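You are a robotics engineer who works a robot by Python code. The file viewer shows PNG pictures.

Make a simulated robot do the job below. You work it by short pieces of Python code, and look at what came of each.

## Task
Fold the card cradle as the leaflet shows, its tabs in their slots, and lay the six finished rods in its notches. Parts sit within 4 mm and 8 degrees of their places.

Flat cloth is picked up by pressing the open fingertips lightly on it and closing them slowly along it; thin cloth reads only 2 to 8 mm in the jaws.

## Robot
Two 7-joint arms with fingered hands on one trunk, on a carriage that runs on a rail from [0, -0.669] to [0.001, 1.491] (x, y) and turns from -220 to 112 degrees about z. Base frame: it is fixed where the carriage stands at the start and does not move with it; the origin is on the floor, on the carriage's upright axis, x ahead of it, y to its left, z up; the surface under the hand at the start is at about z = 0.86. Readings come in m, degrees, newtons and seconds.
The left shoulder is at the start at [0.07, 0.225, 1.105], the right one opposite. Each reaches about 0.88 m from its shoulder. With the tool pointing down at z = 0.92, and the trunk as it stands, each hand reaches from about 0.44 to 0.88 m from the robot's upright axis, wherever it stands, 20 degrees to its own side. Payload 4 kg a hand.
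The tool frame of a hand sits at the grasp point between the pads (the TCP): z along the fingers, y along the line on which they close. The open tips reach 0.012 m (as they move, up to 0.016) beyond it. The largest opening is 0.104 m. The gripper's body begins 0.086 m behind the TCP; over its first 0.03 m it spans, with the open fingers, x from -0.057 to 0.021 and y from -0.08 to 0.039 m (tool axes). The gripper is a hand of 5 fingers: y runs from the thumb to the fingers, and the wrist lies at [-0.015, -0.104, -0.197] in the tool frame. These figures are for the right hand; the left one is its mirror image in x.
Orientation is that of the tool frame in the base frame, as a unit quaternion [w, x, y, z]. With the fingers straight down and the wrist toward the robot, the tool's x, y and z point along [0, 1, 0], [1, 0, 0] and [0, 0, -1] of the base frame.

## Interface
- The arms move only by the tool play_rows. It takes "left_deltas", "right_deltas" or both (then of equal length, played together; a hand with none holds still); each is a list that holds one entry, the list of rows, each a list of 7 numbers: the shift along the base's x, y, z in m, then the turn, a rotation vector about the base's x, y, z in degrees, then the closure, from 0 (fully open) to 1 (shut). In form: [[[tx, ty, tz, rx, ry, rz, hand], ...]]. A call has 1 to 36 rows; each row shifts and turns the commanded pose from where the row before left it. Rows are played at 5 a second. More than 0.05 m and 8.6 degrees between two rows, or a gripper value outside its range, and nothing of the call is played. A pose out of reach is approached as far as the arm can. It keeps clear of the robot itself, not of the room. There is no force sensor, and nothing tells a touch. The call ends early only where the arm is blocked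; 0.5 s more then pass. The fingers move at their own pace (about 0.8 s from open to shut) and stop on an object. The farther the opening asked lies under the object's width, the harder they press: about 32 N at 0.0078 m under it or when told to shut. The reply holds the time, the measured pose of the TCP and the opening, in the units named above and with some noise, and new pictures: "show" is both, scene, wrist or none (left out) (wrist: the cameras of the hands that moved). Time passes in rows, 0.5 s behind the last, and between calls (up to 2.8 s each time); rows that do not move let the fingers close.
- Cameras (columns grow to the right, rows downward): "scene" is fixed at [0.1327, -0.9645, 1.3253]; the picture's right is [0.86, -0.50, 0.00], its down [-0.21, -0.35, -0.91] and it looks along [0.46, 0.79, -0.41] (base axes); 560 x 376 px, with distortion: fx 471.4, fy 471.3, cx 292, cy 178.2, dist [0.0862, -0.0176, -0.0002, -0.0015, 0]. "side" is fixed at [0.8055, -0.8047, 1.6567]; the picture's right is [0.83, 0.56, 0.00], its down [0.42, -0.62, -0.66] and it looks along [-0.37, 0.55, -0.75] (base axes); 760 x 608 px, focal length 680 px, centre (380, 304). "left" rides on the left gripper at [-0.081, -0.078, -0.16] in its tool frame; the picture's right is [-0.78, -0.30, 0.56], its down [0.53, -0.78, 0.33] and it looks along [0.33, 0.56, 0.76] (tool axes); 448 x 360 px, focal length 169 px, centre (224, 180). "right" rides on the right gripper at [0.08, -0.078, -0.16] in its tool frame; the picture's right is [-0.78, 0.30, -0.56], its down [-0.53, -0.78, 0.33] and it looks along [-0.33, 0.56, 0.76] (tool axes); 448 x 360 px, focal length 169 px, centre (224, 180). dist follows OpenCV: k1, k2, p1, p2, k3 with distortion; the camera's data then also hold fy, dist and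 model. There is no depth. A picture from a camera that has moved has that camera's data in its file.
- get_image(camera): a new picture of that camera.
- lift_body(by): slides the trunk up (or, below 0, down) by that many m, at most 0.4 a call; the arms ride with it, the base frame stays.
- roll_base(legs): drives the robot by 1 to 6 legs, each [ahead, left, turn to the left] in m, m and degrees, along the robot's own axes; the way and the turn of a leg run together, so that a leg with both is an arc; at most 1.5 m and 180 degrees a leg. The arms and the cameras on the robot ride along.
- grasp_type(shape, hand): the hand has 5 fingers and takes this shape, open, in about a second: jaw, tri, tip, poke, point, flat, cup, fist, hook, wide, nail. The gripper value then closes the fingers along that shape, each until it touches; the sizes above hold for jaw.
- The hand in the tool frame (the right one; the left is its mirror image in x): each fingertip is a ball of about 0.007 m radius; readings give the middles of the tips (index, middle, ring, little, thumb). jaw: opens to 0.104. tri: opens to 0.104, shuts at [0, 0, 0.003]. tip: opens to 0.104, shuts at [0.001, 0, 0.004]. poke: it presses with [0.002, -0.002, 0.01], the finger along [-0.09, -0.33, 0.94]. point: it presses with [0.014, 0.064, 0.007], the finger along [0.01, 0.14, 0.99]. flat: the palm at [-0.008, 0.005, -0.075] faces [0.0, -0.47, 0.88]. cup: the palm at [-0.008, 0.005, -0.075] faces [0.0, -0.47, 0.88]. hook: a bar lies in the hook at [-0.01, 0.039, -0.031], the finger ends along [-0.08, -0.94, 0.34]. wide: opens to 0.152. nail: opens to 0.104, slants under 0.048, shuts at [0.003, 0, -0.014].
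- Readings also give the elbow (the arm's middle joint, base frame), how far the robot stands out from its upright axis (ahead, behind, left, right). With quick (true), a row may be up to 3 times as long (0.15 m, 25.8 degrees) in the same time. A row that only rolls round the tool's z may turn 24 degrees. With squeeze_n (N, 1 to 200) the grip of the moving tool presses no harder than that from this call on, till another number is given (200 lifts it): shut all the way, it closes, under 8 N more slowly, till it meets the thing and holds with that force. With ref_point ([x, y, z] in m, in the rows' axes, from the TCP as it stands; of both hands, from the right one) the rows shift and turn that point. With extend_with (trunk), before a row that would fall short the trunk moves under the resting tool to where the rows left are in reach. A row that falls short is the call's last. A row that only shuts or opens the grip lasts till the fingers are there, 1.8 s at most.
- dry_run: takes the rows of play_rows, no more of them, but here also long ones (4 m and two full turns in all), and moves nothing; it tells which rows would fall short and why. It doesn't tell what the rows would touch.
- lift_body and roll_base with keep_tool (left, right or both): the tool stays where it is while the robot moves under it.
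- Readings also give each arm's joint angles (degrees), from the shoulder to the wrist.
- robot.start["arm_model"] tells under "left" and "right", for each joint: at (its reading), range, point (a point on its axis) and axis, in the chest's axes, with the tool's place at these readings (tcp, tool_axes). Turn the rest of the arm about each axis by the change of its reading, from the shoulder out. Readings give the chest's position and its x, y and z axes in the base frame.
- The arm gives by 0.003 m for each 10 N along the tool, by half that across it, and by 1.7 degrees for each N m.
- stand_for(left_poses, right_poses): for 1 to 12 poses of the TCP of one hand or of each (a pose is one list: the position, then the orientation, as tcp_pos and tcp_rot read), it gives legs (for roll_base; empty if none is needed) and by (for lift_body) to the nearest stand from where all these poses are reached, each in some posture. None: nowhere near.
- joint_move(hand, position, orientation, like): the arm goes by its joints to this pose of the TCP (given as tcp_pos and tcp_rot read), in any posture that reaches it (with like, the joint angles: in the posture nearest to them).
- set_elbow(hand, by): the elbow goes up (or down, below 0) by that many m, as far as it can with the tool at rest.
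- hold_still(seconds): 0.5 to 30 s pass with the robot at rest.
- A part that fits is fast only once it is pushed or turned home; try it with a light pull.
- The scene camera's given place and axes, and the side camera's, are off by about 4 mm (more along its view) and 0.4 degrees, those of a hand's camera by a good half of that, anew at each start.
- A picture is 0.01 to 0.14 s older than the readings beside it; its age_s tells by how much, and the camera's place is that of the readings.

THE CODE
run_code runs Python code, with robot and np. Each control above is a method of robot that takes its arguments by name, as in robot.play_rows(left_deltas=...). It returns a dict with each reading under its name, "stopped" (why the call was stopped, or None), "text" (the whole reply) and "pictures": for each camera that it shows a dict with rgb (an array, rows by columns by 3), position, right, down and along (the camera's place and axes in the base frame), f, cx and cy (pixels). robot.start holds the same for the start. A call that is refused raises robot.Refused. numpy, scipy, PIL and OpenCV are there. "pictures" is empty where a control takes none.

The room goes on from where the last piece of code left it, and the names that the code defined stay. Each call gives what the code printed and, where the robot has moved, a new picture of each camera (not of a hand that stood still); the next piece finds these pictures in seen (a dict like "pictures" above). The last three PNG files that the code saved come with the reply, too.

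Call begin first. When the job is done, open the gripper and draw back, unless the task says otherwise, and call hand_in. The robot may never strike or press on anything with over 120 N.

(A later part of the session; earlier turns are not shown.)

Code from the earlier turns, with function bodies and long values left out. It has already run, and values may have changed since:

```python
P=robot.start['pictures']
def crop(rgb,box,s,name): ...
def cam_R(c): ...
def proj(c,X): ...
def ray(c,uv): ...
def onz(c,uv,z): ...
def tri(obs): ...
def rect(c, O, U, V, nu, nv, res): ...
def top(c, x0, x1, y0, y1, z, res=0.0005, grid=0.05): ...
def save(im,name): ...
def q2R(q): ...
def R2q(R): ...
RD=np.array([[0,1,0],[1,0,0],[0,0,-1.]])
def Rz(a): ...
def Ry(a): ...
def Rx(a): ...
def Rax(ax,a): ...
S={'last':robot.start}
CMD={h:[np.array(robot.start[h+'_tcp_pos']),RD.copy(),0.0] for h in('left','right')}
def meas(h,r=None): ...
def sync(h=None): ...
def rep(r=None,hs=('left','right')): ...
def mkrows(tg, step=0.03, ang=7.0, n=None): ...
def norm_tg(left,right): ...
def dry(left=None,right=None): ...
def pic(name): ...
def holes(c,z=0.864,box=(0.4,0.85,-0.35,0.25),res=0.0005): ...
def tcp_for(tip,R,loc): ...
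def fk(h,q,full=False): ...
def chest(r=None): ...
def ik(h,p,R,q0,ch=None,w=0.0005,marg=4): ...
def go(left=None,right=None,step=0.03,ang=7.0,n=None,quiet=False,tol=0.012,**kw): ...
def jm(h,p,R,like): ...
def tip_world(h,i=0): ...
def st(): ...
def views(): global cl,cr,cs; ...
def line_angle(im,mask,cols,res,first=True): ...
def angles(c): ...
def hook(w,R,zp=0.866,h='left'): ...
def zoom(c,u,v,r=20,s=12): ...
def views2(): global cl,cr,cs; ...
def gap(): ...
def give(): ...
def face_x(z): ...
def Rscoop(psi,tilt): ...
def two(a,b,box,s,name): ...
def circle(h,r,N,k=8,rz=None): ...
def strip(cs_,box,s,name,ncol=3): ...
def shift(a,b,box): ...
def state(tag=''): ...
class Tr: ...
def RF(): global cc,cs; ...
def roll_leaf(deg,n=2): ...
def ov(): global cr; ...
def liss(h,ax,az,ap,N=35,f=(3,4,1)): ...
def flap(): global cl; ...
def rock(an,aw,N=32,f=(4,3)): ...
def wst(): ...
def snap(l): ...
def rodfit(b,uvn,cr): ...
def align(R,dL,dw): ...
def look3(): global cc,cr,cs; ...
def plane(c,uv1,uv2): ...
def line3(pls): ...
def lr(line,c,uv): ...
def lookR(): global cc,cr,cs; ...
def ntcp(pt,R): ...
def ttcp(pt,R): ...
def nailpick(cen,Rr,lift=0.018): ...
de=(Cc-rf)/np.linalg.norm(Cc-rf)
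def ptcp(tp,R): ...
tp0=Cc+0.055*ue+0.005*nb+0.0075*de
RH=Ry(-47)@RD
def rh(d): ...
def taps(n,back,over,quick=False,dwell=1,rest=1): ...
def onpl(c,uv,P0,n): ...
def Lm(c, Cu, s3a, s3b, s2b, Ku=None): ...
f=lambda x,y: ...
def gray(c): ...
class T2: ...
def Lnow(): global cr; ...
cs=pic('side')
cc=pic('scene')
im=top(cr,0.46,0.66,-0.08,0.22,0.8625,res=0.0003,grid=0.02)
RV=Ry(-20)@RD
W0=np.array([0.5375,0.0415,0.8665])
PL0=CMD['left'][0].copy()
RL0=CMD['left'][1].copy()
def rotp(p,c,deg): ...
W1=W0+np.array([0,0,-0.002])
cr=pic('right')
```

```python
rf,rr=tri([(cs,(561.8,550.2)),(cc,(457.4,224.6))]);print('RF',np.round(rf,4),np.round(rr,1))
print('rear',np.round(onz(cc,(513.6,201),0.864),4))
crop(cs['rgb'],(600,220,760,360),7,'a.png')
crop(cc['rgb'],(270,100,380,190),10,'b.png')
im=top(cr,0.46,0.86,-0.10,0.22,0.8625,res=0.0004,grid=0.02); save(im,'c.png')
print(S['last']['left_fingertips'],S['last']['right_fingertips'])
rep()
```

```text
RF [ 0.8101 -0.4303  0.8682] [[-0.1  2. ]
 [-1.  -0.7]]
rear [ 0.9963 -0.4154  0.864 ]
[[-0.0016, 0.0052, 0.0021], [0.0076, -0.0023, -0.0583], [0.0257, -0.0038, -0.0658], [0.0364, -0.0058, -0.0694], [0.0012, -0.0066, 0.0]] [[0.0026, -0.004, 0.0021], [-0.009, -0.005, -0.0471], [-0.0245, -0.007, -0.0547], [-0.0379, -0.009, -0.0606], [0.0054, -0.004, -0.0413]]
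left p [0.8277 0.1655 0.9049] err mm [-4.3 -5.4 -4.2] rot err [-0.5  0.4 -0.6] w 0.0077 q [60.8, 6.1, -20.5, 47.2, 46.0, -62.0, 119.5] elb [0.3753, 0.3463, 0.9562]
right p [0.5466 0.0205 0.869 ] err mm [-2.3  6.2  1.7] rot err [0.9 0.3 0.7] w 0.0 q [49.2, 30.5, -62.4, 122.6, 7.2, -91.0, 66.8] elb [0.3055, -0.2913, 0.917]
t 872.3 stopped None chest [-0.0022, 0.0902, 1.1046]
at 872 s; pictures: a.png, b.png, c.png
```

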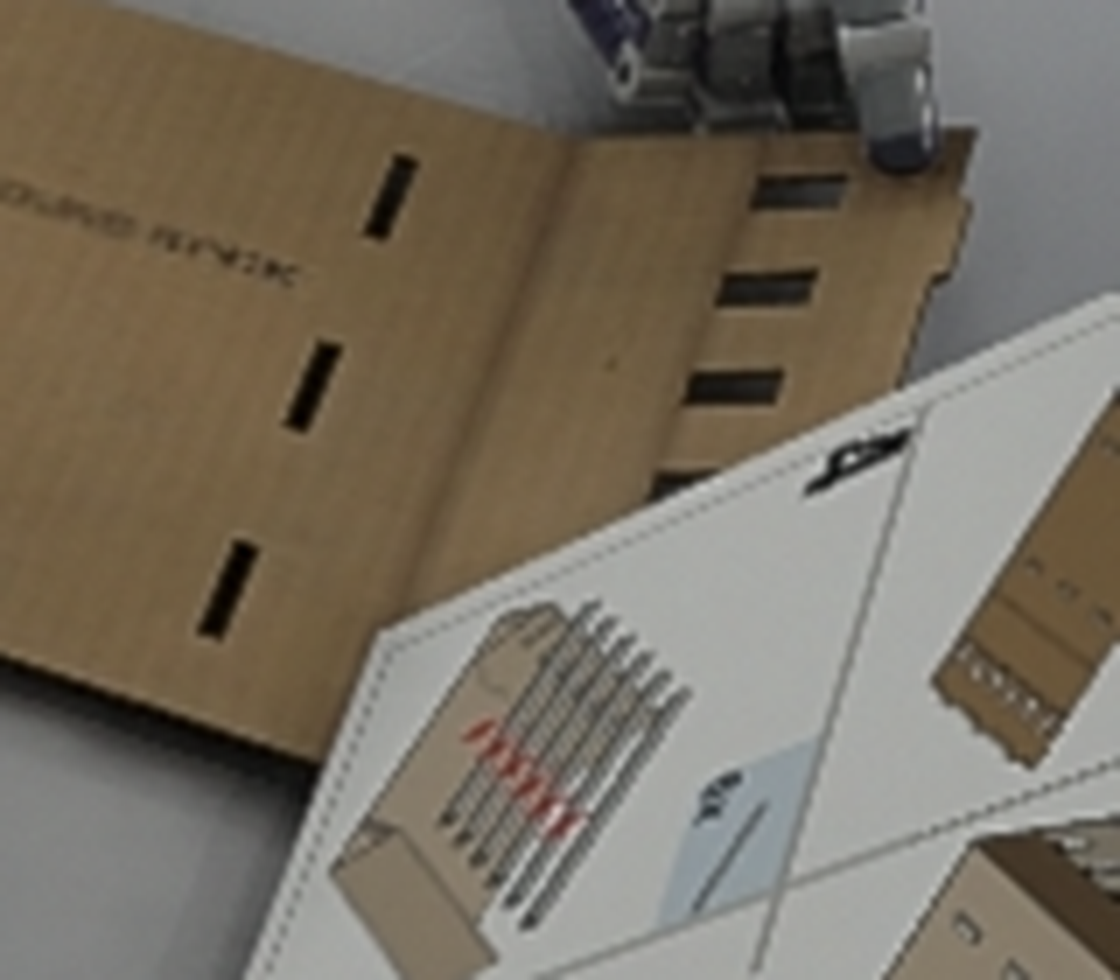

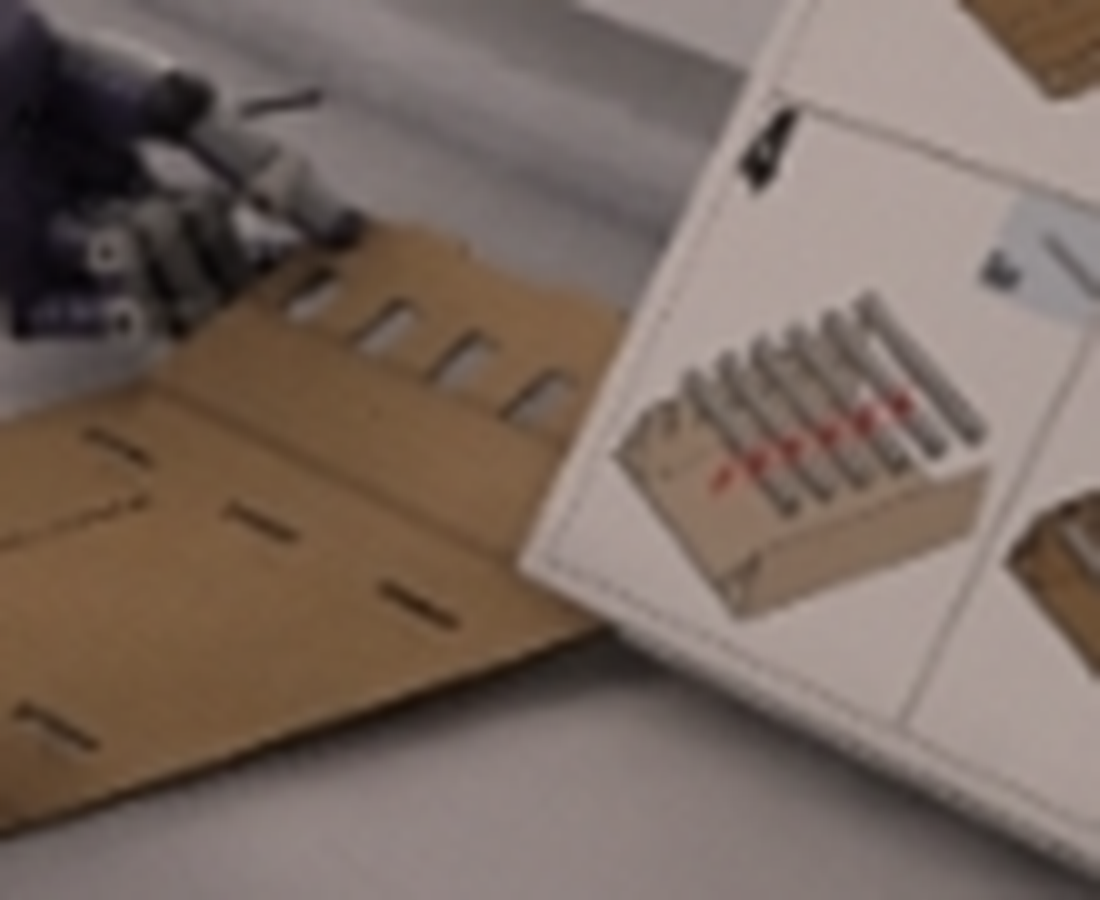

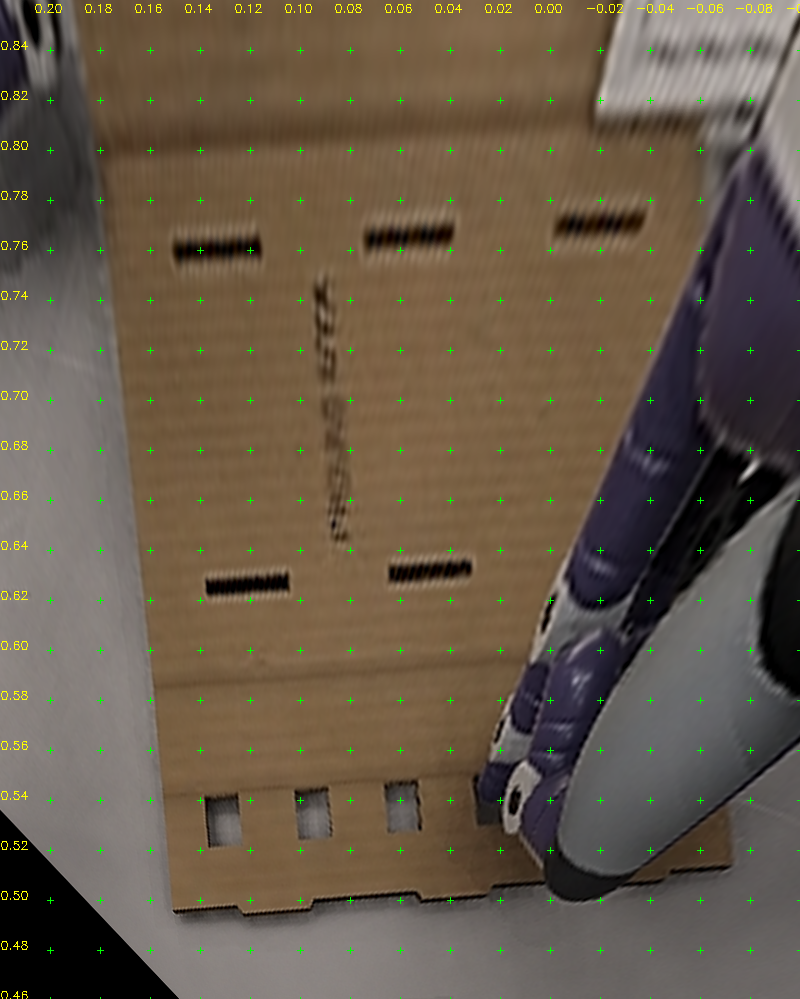

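```python
import linecache
Cc,rc=tri([(cs,(654.3,310.3)),(cc,(322,157))]);print('C',np.round(Cc,4),'yaw',np.degrees(np.arctan2(rf[0]-Cc[0],Cc[1]-rf[1])))
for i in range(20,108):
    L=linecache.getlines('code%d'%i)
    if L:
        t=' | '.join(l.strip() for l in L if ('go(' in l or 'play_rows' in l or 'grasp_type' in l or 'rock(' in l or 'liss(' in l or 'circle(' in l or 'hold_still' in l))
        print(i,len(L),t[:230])
```

```text
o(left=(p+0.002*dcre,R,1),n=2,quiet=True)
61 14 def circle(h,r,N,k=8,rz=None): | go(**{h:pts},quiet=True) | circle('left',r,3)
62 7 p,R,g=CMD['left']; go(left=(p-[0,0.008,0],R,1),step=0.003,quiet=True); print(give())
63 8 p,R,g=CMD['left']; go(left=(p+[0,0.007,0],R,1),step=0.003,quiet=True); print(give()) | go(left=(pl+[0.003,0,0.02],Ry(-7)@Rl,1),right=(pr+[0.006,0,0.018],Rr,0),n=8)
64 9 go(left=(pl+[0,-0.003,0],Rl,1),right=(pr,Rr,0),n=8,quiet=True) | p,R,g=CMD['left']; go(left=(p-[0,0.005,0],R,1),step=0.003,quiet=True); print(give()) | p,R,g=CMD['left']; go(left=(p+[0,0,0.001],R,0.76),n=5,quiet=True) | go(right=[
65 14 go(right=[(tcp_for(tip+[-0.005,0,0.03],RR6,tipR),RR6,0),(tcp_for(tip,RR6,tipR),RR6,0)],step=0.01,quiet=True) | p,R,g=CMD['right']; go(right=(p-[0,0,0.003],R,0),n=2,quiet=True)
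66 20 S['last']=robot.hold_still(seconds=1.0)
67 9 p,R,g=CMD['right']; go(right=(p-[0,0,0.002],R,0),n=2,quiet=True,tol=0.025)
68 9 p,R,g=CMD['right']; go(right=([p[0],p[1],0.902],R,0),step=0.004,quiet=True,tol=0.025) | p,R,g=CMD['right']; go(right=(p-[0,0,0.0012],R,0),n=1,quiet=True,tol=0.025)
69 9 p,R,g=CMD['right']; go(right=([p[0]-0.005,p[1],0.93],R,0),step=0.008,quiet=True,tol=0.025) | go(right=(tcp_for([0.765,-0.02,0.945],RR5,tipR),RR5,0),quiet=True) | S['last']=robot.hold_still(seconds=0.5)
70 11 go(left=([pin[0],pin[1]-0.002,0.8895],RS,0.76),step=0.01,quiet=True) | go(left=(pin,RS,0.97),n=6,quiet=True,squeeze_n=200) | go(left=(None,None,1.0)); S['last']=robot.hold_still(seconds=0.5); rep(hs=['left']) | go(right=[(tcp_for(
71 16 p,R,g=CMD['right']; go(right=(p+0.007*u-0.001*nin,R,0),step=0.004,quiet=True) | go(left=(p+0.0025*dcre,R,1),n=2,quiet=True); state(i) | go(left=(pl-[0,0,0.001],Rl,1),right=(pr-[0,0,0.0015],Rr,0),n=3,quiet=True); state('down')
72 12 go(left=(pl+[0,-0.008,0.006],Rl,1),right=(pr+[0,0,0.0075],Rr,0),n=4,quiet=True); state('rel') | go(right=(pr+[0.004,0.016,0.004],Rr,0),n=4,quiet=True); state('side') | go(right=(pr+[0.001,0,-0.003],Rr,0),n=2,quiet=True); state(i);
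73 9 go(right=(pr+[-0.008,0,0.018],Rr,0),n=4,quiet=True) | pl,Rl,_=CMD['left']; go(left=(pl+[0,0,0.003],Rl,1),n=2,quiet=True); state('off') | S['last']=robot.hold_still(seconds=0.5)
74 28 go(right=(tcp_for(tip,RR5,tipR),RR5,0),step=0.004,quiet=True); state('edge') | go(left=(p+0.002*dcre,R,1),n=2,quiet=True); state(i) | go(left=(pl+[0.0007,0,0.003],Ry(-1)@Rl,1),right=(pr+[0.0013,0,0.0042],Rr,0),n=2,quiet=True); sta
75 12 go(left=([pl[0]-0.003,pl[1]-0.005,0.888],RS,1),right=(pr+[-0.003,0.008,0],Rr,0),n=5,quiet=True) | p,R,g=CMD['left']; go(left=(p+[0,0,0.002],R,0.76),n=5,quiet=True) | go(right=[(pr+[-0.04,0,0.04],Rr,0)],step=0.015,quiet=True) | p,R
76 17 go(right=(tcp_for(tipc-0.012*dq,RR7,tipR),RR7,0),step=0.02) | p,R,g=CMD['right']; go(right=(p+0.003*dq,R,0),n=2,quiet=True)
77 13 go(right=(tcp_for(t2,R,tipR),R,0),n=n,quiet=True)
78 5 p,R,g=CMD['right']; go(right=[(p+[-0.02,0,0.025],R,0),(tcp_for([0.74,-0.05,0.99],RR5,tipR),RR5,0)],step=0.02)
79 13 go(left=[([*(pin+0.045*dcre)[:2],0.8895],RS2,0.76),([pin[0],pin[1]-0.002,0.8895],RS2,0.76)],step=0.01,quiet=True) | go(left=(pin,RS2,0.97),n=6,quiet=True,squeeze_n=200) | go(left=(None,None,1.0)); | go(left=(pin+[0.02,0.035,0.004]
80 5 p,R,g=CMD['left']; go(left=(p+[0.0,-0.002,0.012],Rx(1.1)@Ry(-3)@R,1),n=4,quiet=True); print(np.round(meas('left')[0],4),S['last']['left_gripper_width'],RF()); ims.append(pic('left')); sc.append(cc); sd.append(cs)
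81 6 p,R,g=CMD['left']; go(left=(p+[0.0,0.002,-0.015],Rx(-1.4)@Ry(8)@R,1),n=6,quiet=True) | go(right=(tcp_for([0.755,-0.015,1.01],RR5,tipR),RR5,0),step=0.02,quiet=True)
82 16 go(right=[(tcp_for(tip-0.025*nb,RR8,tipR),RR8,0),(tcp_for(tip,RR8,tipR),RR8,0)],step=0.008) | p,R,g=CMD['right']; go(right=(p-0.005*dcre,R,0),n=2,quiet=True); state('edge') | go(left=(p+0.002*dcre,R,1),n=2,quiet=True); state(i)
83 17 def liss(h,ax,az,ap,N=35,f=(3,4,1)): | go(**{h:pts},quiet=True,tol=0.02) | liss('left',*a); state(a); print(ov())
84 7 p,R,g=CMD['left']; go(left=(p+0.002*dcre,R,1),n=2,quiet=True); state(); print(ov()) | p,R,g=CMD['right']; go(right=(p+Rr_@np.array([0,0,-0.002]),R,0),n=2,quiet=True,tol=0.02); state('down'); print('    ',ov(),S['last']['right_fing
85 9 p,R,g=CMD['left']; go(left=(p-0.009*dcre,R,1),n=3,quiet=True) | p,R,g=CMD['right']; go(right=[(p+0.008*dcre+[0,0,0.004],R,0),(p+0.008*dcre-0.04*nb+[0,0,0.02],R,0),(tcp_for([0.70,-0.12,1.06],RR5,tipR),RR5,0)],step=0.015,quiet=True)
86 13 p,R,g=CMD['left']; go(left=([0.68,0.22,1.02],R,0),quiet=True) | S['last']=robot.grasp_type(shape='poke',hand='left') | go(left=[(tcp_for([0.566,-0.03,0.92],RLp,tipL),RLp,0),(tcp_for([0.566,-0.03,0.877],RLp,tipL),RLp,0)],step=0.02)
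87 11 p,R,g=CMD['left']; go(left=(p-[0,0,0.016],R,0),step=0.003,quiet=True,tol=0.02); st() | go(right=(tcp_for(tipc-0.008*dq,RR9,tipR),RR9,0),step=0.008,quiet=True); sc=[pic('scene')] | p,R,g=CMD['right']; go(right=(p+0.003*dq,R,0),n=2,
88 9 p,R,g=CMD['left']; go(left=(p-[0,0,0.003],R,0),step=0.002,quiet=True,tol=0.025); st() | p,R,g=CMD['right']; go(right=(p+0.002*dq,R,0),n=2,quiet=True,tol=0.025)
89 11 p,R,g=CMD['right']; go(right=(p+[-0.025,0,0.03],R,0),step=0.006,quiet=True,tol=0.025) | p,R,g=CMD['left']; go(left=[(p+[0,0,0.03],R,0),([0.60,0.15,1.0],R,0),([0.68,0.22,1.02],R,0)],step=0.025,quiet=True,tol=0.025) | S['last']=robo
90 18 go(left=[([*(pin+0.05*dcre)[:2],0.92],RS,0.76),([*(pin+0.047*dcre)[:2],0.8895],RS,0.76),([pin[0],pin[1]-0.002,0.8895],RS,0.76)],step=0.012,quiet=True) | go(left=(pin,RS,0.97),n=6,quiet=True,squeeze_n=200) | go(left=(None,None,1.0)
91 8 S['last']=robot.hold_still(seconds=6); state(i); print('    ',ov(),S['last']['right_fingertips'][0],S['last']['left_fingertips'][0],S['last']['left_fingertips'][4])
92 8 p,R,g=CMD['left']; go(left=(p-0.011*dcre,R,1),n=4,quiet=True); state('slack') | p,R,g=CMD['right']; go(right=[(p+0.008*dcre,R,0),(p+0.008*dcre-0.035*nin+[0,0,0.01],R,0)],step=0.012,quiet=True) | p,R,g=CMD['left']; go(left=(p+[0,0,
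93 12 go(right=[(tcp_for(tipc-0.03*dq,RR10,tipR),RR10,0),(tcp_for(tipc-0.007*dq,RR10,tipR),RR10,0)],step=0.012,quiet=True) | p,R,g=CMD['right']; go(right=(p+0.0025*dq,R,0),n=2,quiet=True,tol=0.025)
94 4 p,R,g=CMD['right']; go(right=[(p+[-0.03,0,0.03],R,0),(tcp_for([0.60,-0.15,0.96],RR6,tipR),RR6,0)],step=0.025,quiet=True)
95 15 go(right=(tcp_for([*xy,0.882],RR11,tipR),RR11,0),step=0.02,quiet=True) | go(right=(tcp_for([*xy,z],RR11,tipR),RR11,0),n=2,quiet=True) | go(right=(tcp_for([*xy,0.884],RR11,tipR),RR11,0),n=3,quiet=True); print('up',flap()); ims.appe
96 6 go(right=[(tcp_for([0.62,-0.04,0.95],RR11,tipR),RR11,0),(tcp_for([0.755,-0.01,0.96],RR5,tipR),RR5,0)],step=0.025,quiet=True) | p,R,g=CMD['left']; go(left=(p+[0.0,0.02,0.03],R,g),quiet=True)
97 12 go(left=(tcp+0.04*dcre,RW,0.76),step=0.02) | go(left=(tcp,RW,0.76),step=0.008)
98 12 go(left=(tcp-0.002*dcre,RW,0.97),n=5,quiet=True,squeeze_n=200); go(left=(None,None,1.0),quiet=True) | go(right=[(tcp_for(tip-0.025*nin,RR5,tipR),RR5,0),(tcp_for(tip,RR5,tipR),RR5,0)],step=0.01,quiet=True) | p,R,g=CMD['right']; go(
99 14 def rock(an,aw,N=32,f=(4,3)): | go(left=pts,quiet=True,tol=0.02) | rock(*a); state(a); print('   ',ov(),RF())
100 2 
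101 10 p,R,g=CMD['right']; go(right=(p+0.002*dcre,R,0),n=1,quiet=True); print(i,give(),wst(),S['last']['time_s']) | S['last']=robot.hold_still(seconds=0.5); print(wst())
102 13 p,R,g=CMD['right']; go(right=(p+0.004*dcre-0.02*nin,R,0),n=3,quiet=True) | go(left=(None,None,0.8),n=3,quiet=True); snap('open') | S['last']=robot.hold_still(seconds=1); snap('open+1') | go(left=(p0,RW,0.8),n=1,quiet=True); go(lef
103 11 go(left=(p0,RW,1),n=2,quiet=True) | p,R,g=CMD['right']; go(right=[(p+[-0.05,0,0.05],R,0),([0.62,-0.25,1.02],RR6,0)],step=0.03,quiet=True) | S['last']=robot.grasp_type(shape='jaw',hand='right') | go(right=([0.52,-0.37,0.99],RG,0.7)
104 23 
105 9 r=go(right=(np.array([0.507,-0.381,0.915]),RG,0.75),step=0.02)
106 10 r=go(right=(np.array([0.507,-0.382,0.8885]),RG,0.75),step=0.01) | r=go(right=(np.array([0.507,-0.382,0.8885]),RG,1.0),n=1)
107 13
at 872 s; pictures: none, as the robot has not moved
```

```python
print('C',np.round(Cc,4),'yaw',np.degrees(np.arctan2(rf[0]-Cc[0],Cc[1]-rf[1])))
cl=pic('left')
crop(cl['rgb'],(120,140,320,330),5,'a.png')
crop(cr['rgb'],(130,0,280,150),7,'c.png')
```

```text
C [ 0.7756 -0.0104  0.8722] yaw 4.702703604828982
at 872 s; pictures: a.png, c.png
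```

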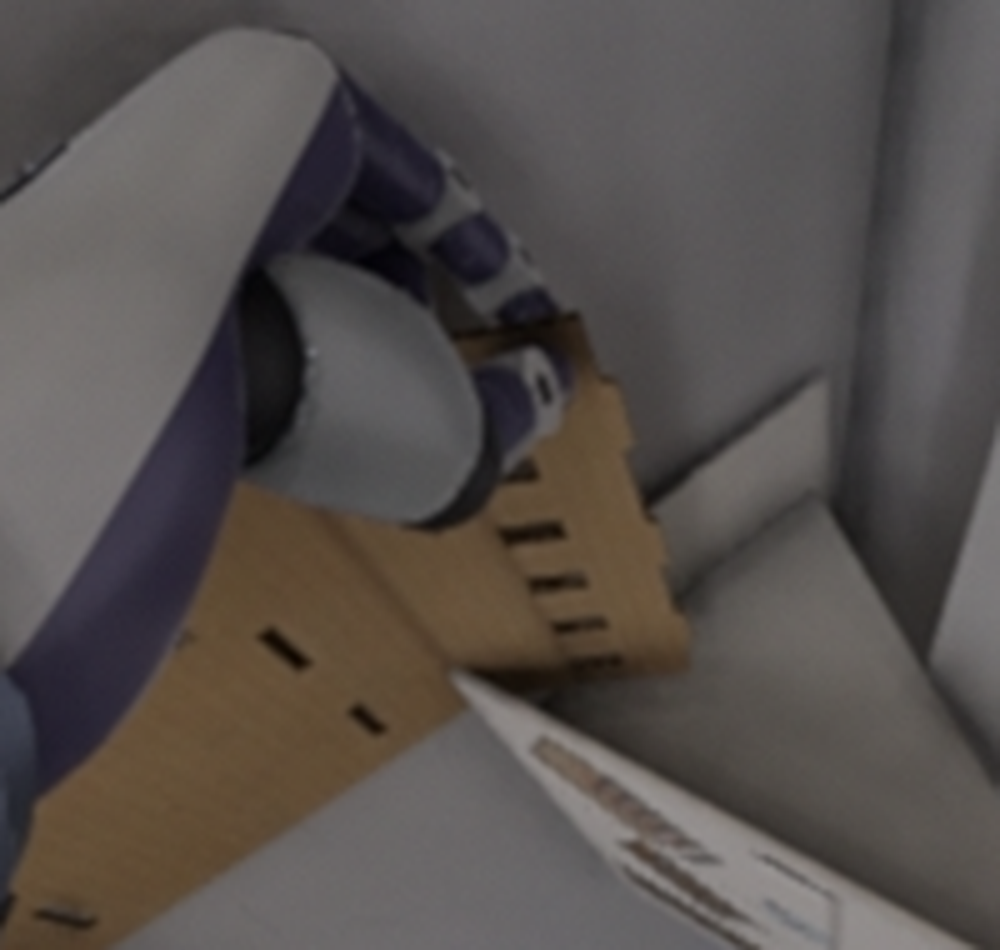

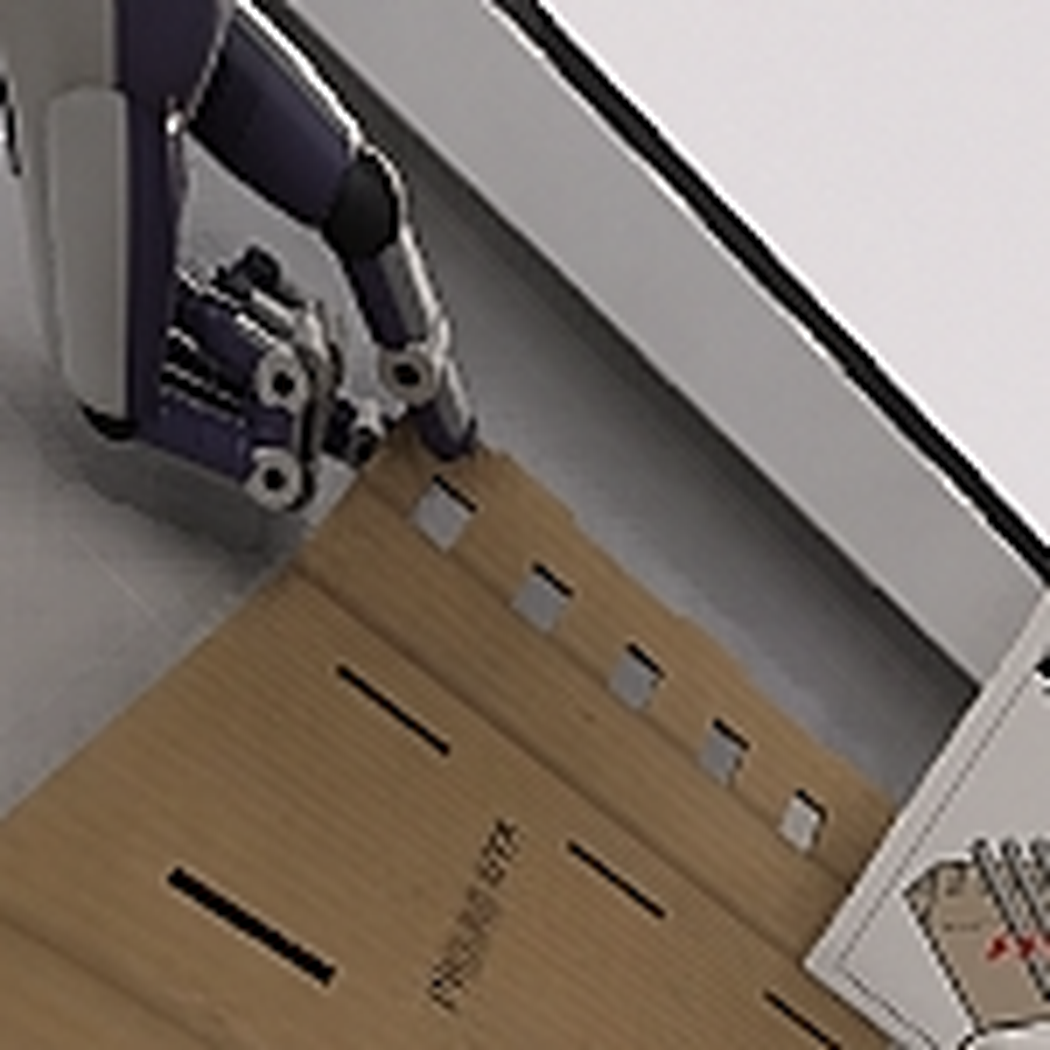

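```python
tRFs=Tr(cs,(561.8,550.2)); tRFc=Tr(cc,(457.4,224.6))
tTR=Tr(cc,(528.5,80.5),7)
def TRc(): return np.round(tTR(cc,15),1)
print(RF(),TRc(),give())
for an in (4,3,2,1,0):
    r=go(right=(ptcp(rotp(W1,PL0,an),RV),RV,0.0),step=0.005,quiet=True)
    print(an,np.round(tip_world('right',0),4),RF(),TRc(),give())
    if an==2: break
p,R,g=CMD['right']; r=go(right=(p+np.array([0,0,0.012]),R,0),step=0.006,quiet=True); print('up',RF(),TRc(),give())
r=go(left=(PL0,RL0,1.0),n=2,quiet=True); print('left back',RF(),TRc(),give())
```

```text
[ 0.8102 -0.43    0.8677] [528.3  80.8] (np.float64(-11.6), array([-4.3, -5.4, -4.2]), array([-2.3,  6.2,  1.7]))
4 [0.5448 0.0247 0.8657] [ 0.8102 -0.4299  0.8672] [528.   80.9] (np.float64(-6.6), array([-2.8, -3.4, -2. ]), array([-1.4,  3.2,  1.8]))
3 [0.5445 0.0275 0.8644] [ 0.8093 -0.4299  0.8668] [526.7  81.1] (np.float64(-4.9), array([-2.1, -4. , -1.9]), array([-2. ,  0.9,  0.6]))
2 [0.5466 0.0304 0.8648] [ 0.8058 -0.4288  0.8671] [526.   81.3] (np.float64(-2.5), array([-1.5, -3.4, -0.5]), array([ 0.3, -0.9,  1.3]))
up [ 0.7995 -0.4255  0.872 ] [526.   79.9] (np.float64(-0.5), array([-0.8, -0.8, -0.9]), array([ 2.6, -0.3, -3.6]))
left back [ 0.7976 -0.4246  0.8736] [526.   79.6] (np.float64(-0.4), array([-0.6, -0.5, -1. ]), array([ 2.6, -0.1, -3.7]))
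at 877 s; pictures: scene, right, left, side
```

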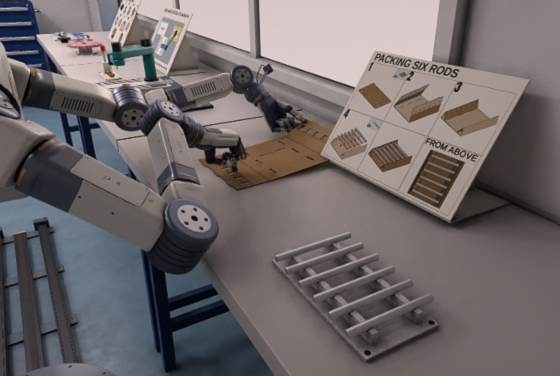

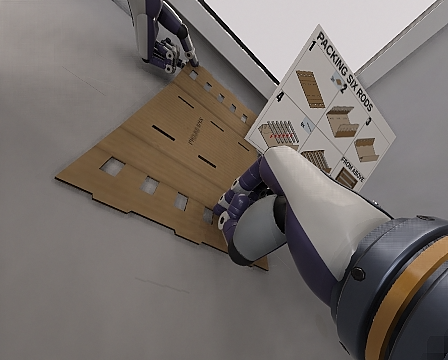

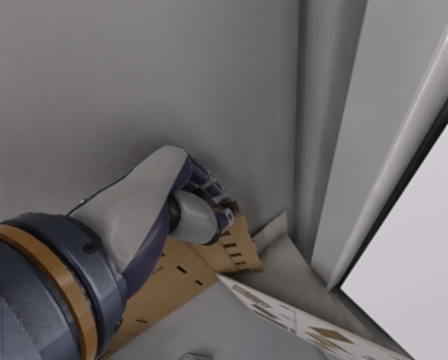

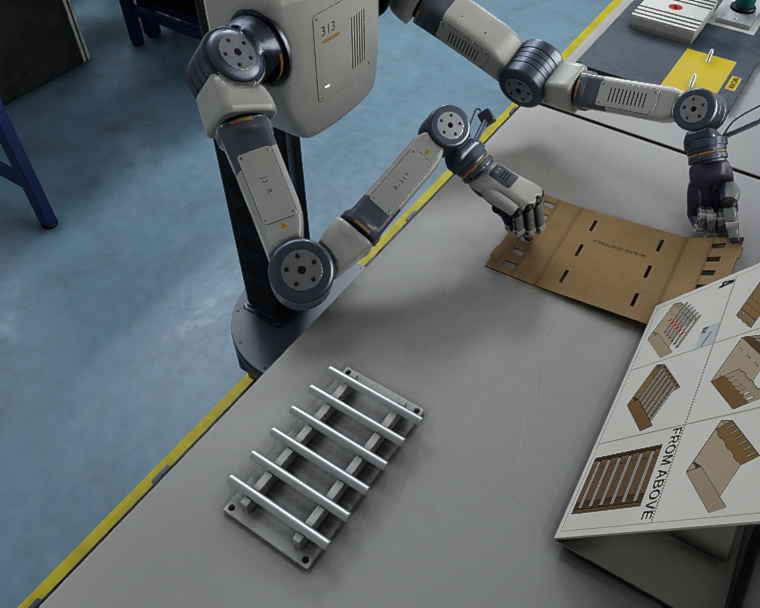

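```python
cr=pic('right')
Wn=onz(cr,(215,215),0.8615)
im=top(cr,0.50,0.58,-0.02,0.16,0.8625,res=0.0002,grid=0.02); save(im,'c.png')
p,R,g=CMD['right']
Wc=np.array([0.541,0.0305,0.8655])
r=go(right=(ptcp(Wc+np.array([0,0,0.008]),RV),RV,0),step=0.006,quiet=True)
r=go(right=(ptcp(Wc,RV),RV,0),step=0.004,quiet=True); print(np.round(tip_world('right',0),4))
for an in (-2,-4,-5):
    r=go(right=(ptcp(rotp(Wc,PL0,an),RV),RV,0.0),step=0.005,quiet=True)
    print(an,np.round(tip_world('right',0),4),RF(),TRc(),give())
p,R,g=CMD['right']; r=go(right=[(p+np.array([0,0,0.02]),R,0),(np.array([0.68,0.04,0.97]),RH,0),(np.array([0.76,0.04,0.95]),RH,0)],step=0.025,quiet=True); print('up',RF(),TRc(),give())
look3()
crop(cr['rgb'],(130,170,300,320),6,'c.png')
crop(cs['rgb'],(620,220,760,340),7,'a.png')
```

```text
[0.5429 0.0308 0.8681]
-2 [0.5383 0.0397 0.8654] [ 0.7972 -0.4251  0.8745] [526.8  79.2] (np.float64(-0.6), array([ 0.4, -1.7, -0.4]), array([ 0.2, -1.1,  0.2]))
-4 [0.5355 0.0496 0.8662] [ 0.7809 -0.4232  0.8743] [522.1  80.8] (np.float64(0.2), array([ 0.7, -1.3, -0.3]), array([ 1.6, -1.5,  1.3]))
-5 [0.5332 0.055  0.867 ] [ 0.7674 -0.4219  0.8746] [518.9  81.5] (np.float64(0.2), array([ 0.5, -1.8, -0.5]), array([ 3.3, -2. ,  0.9]))
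up [ 0.7683 -0.4217  0.8784] [521.3  81.1] (np.float64(-0.4), array([ 0.4, -1.1, -1.5]), array([ 1.3, -0.7, -1.5]))
at 884 s; pictures: scene, right, side, b.png, c.png, a.png
```

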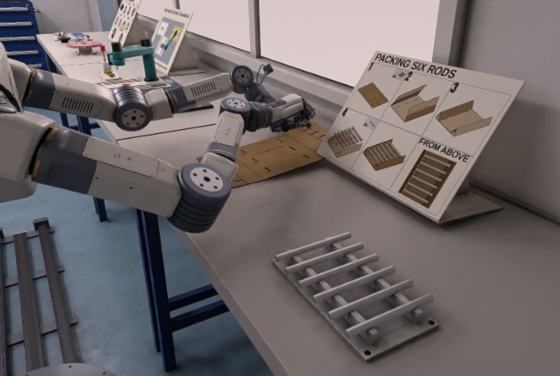

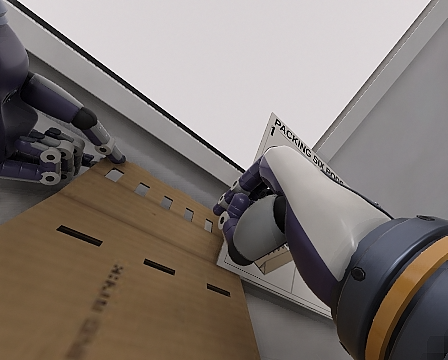

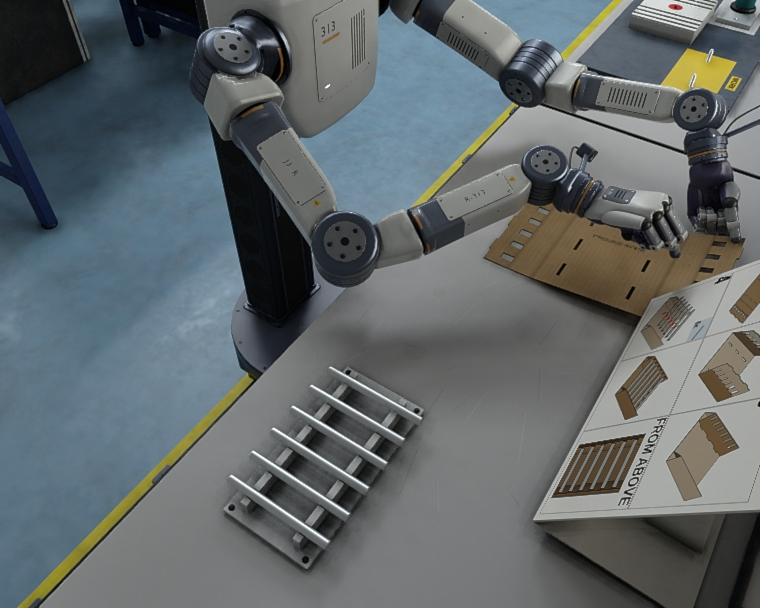

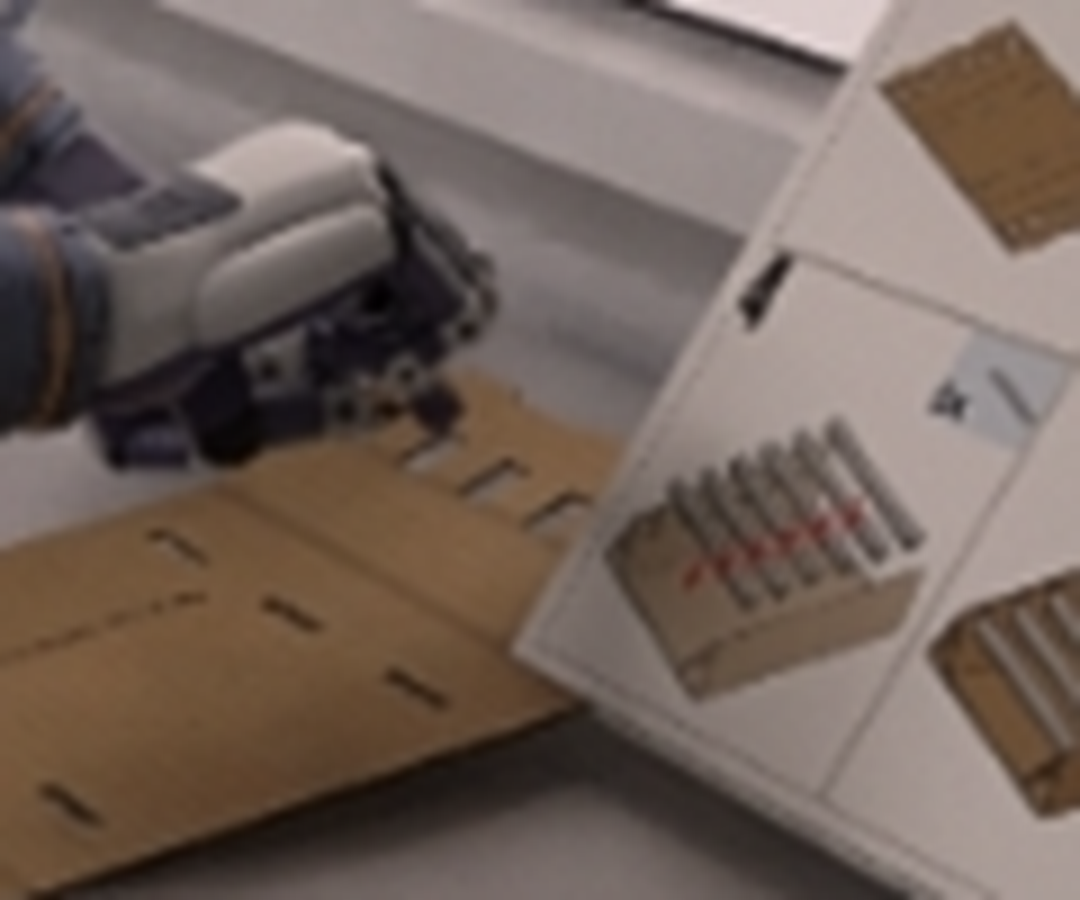

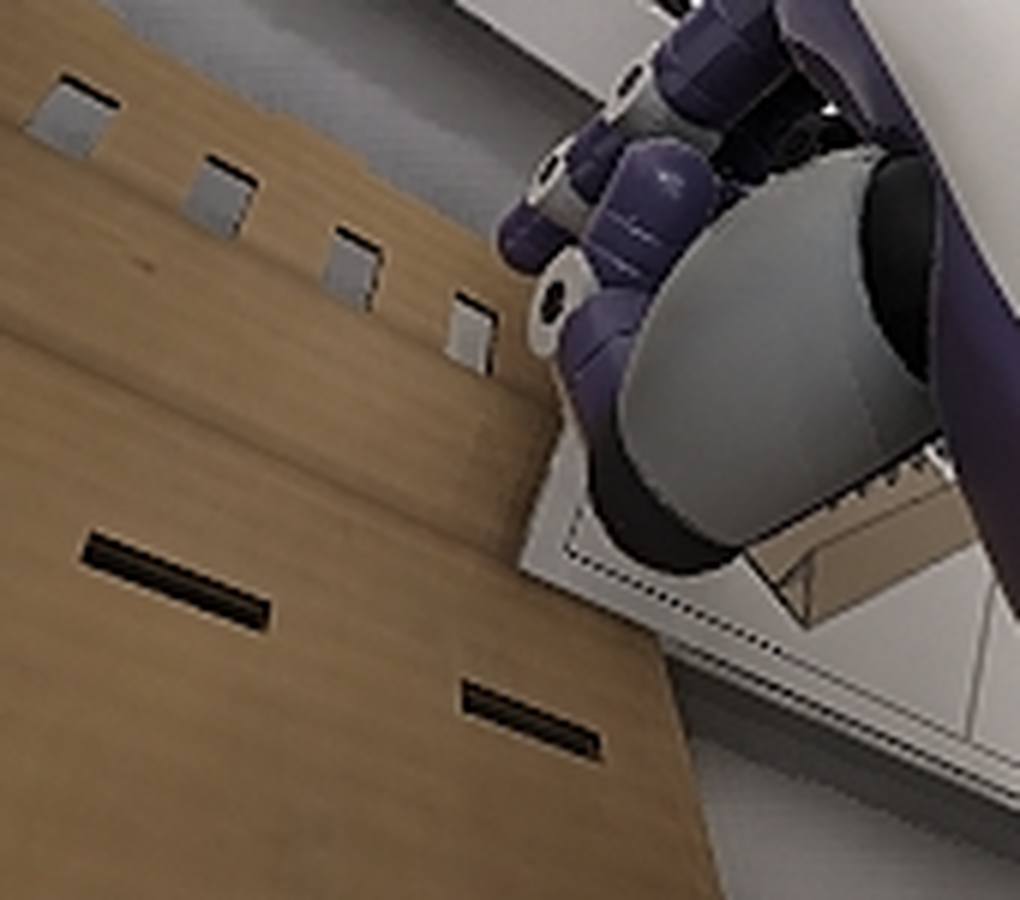

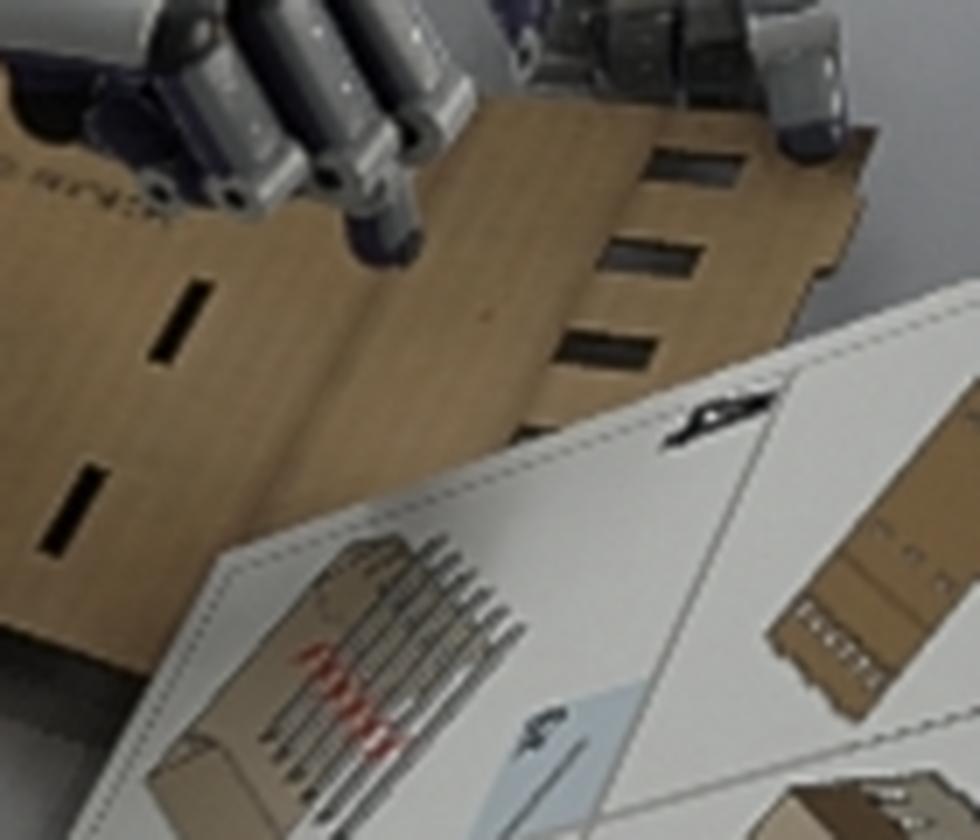

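```python
Cc,rc=tri([(cs,(620+222/7,220+555/7)),(cc,(260+512/9,80+652/9)),(cr,(130+520/6,170+567/6))]);print('C',np.round(Cc,4),np.round(rc,2))
rf=RF(); de=(Cc-rf); de[2]=0; de/=np.linalg.norm(de); print(de)
RH=Ry(-40)@RD
ue=np.array([0.6,0,0.8]); nb=np.array([0.8,0,-0.6])
tp0=Cc+0.040*ue+0.002*nb+0.0075*de
r=go(right=[rh(0.02)],step=0.015,quiet=True)
r=go(right=[rh(0.004)],step=0.008,quiet=True); print(np.round(tip_world('right',0),4),np.round(tp0,4),RF())
r=go(right=[rh(-0.003)],step=0.004,quiet=True); print(np.round(tip_world('right',0),4),RF(),give())
look3(); cl=pic('left')
crop(cr['rgb'],(130,150,300,300),6,'c.png')
crop(cl['rgb'],(170,210,290,320),9,'a.png')
```

```text
C [ 0.7651 -0.0021  0.8838] [[ 0.1  1.3]
 [-0.5 -0.5]
 [ 0.   0.1]]
[-0.00752042  0.99997172  0.        ]
[0.792  0.0109 0.9124] [0.7907 0.0054 0.9146] [ 0.768  -0.4222  0.8786]
[0.7924 0.0029 0.9135] [ 0.7702 -0.4231  0.8857] (np.float64(-1.7), array([-0.1, -1.7,  0.7]), array([ 0.8, -0. , -1. ]))
at 888 s; pictures: scene, right, side, b.png, c.png, a.png
```

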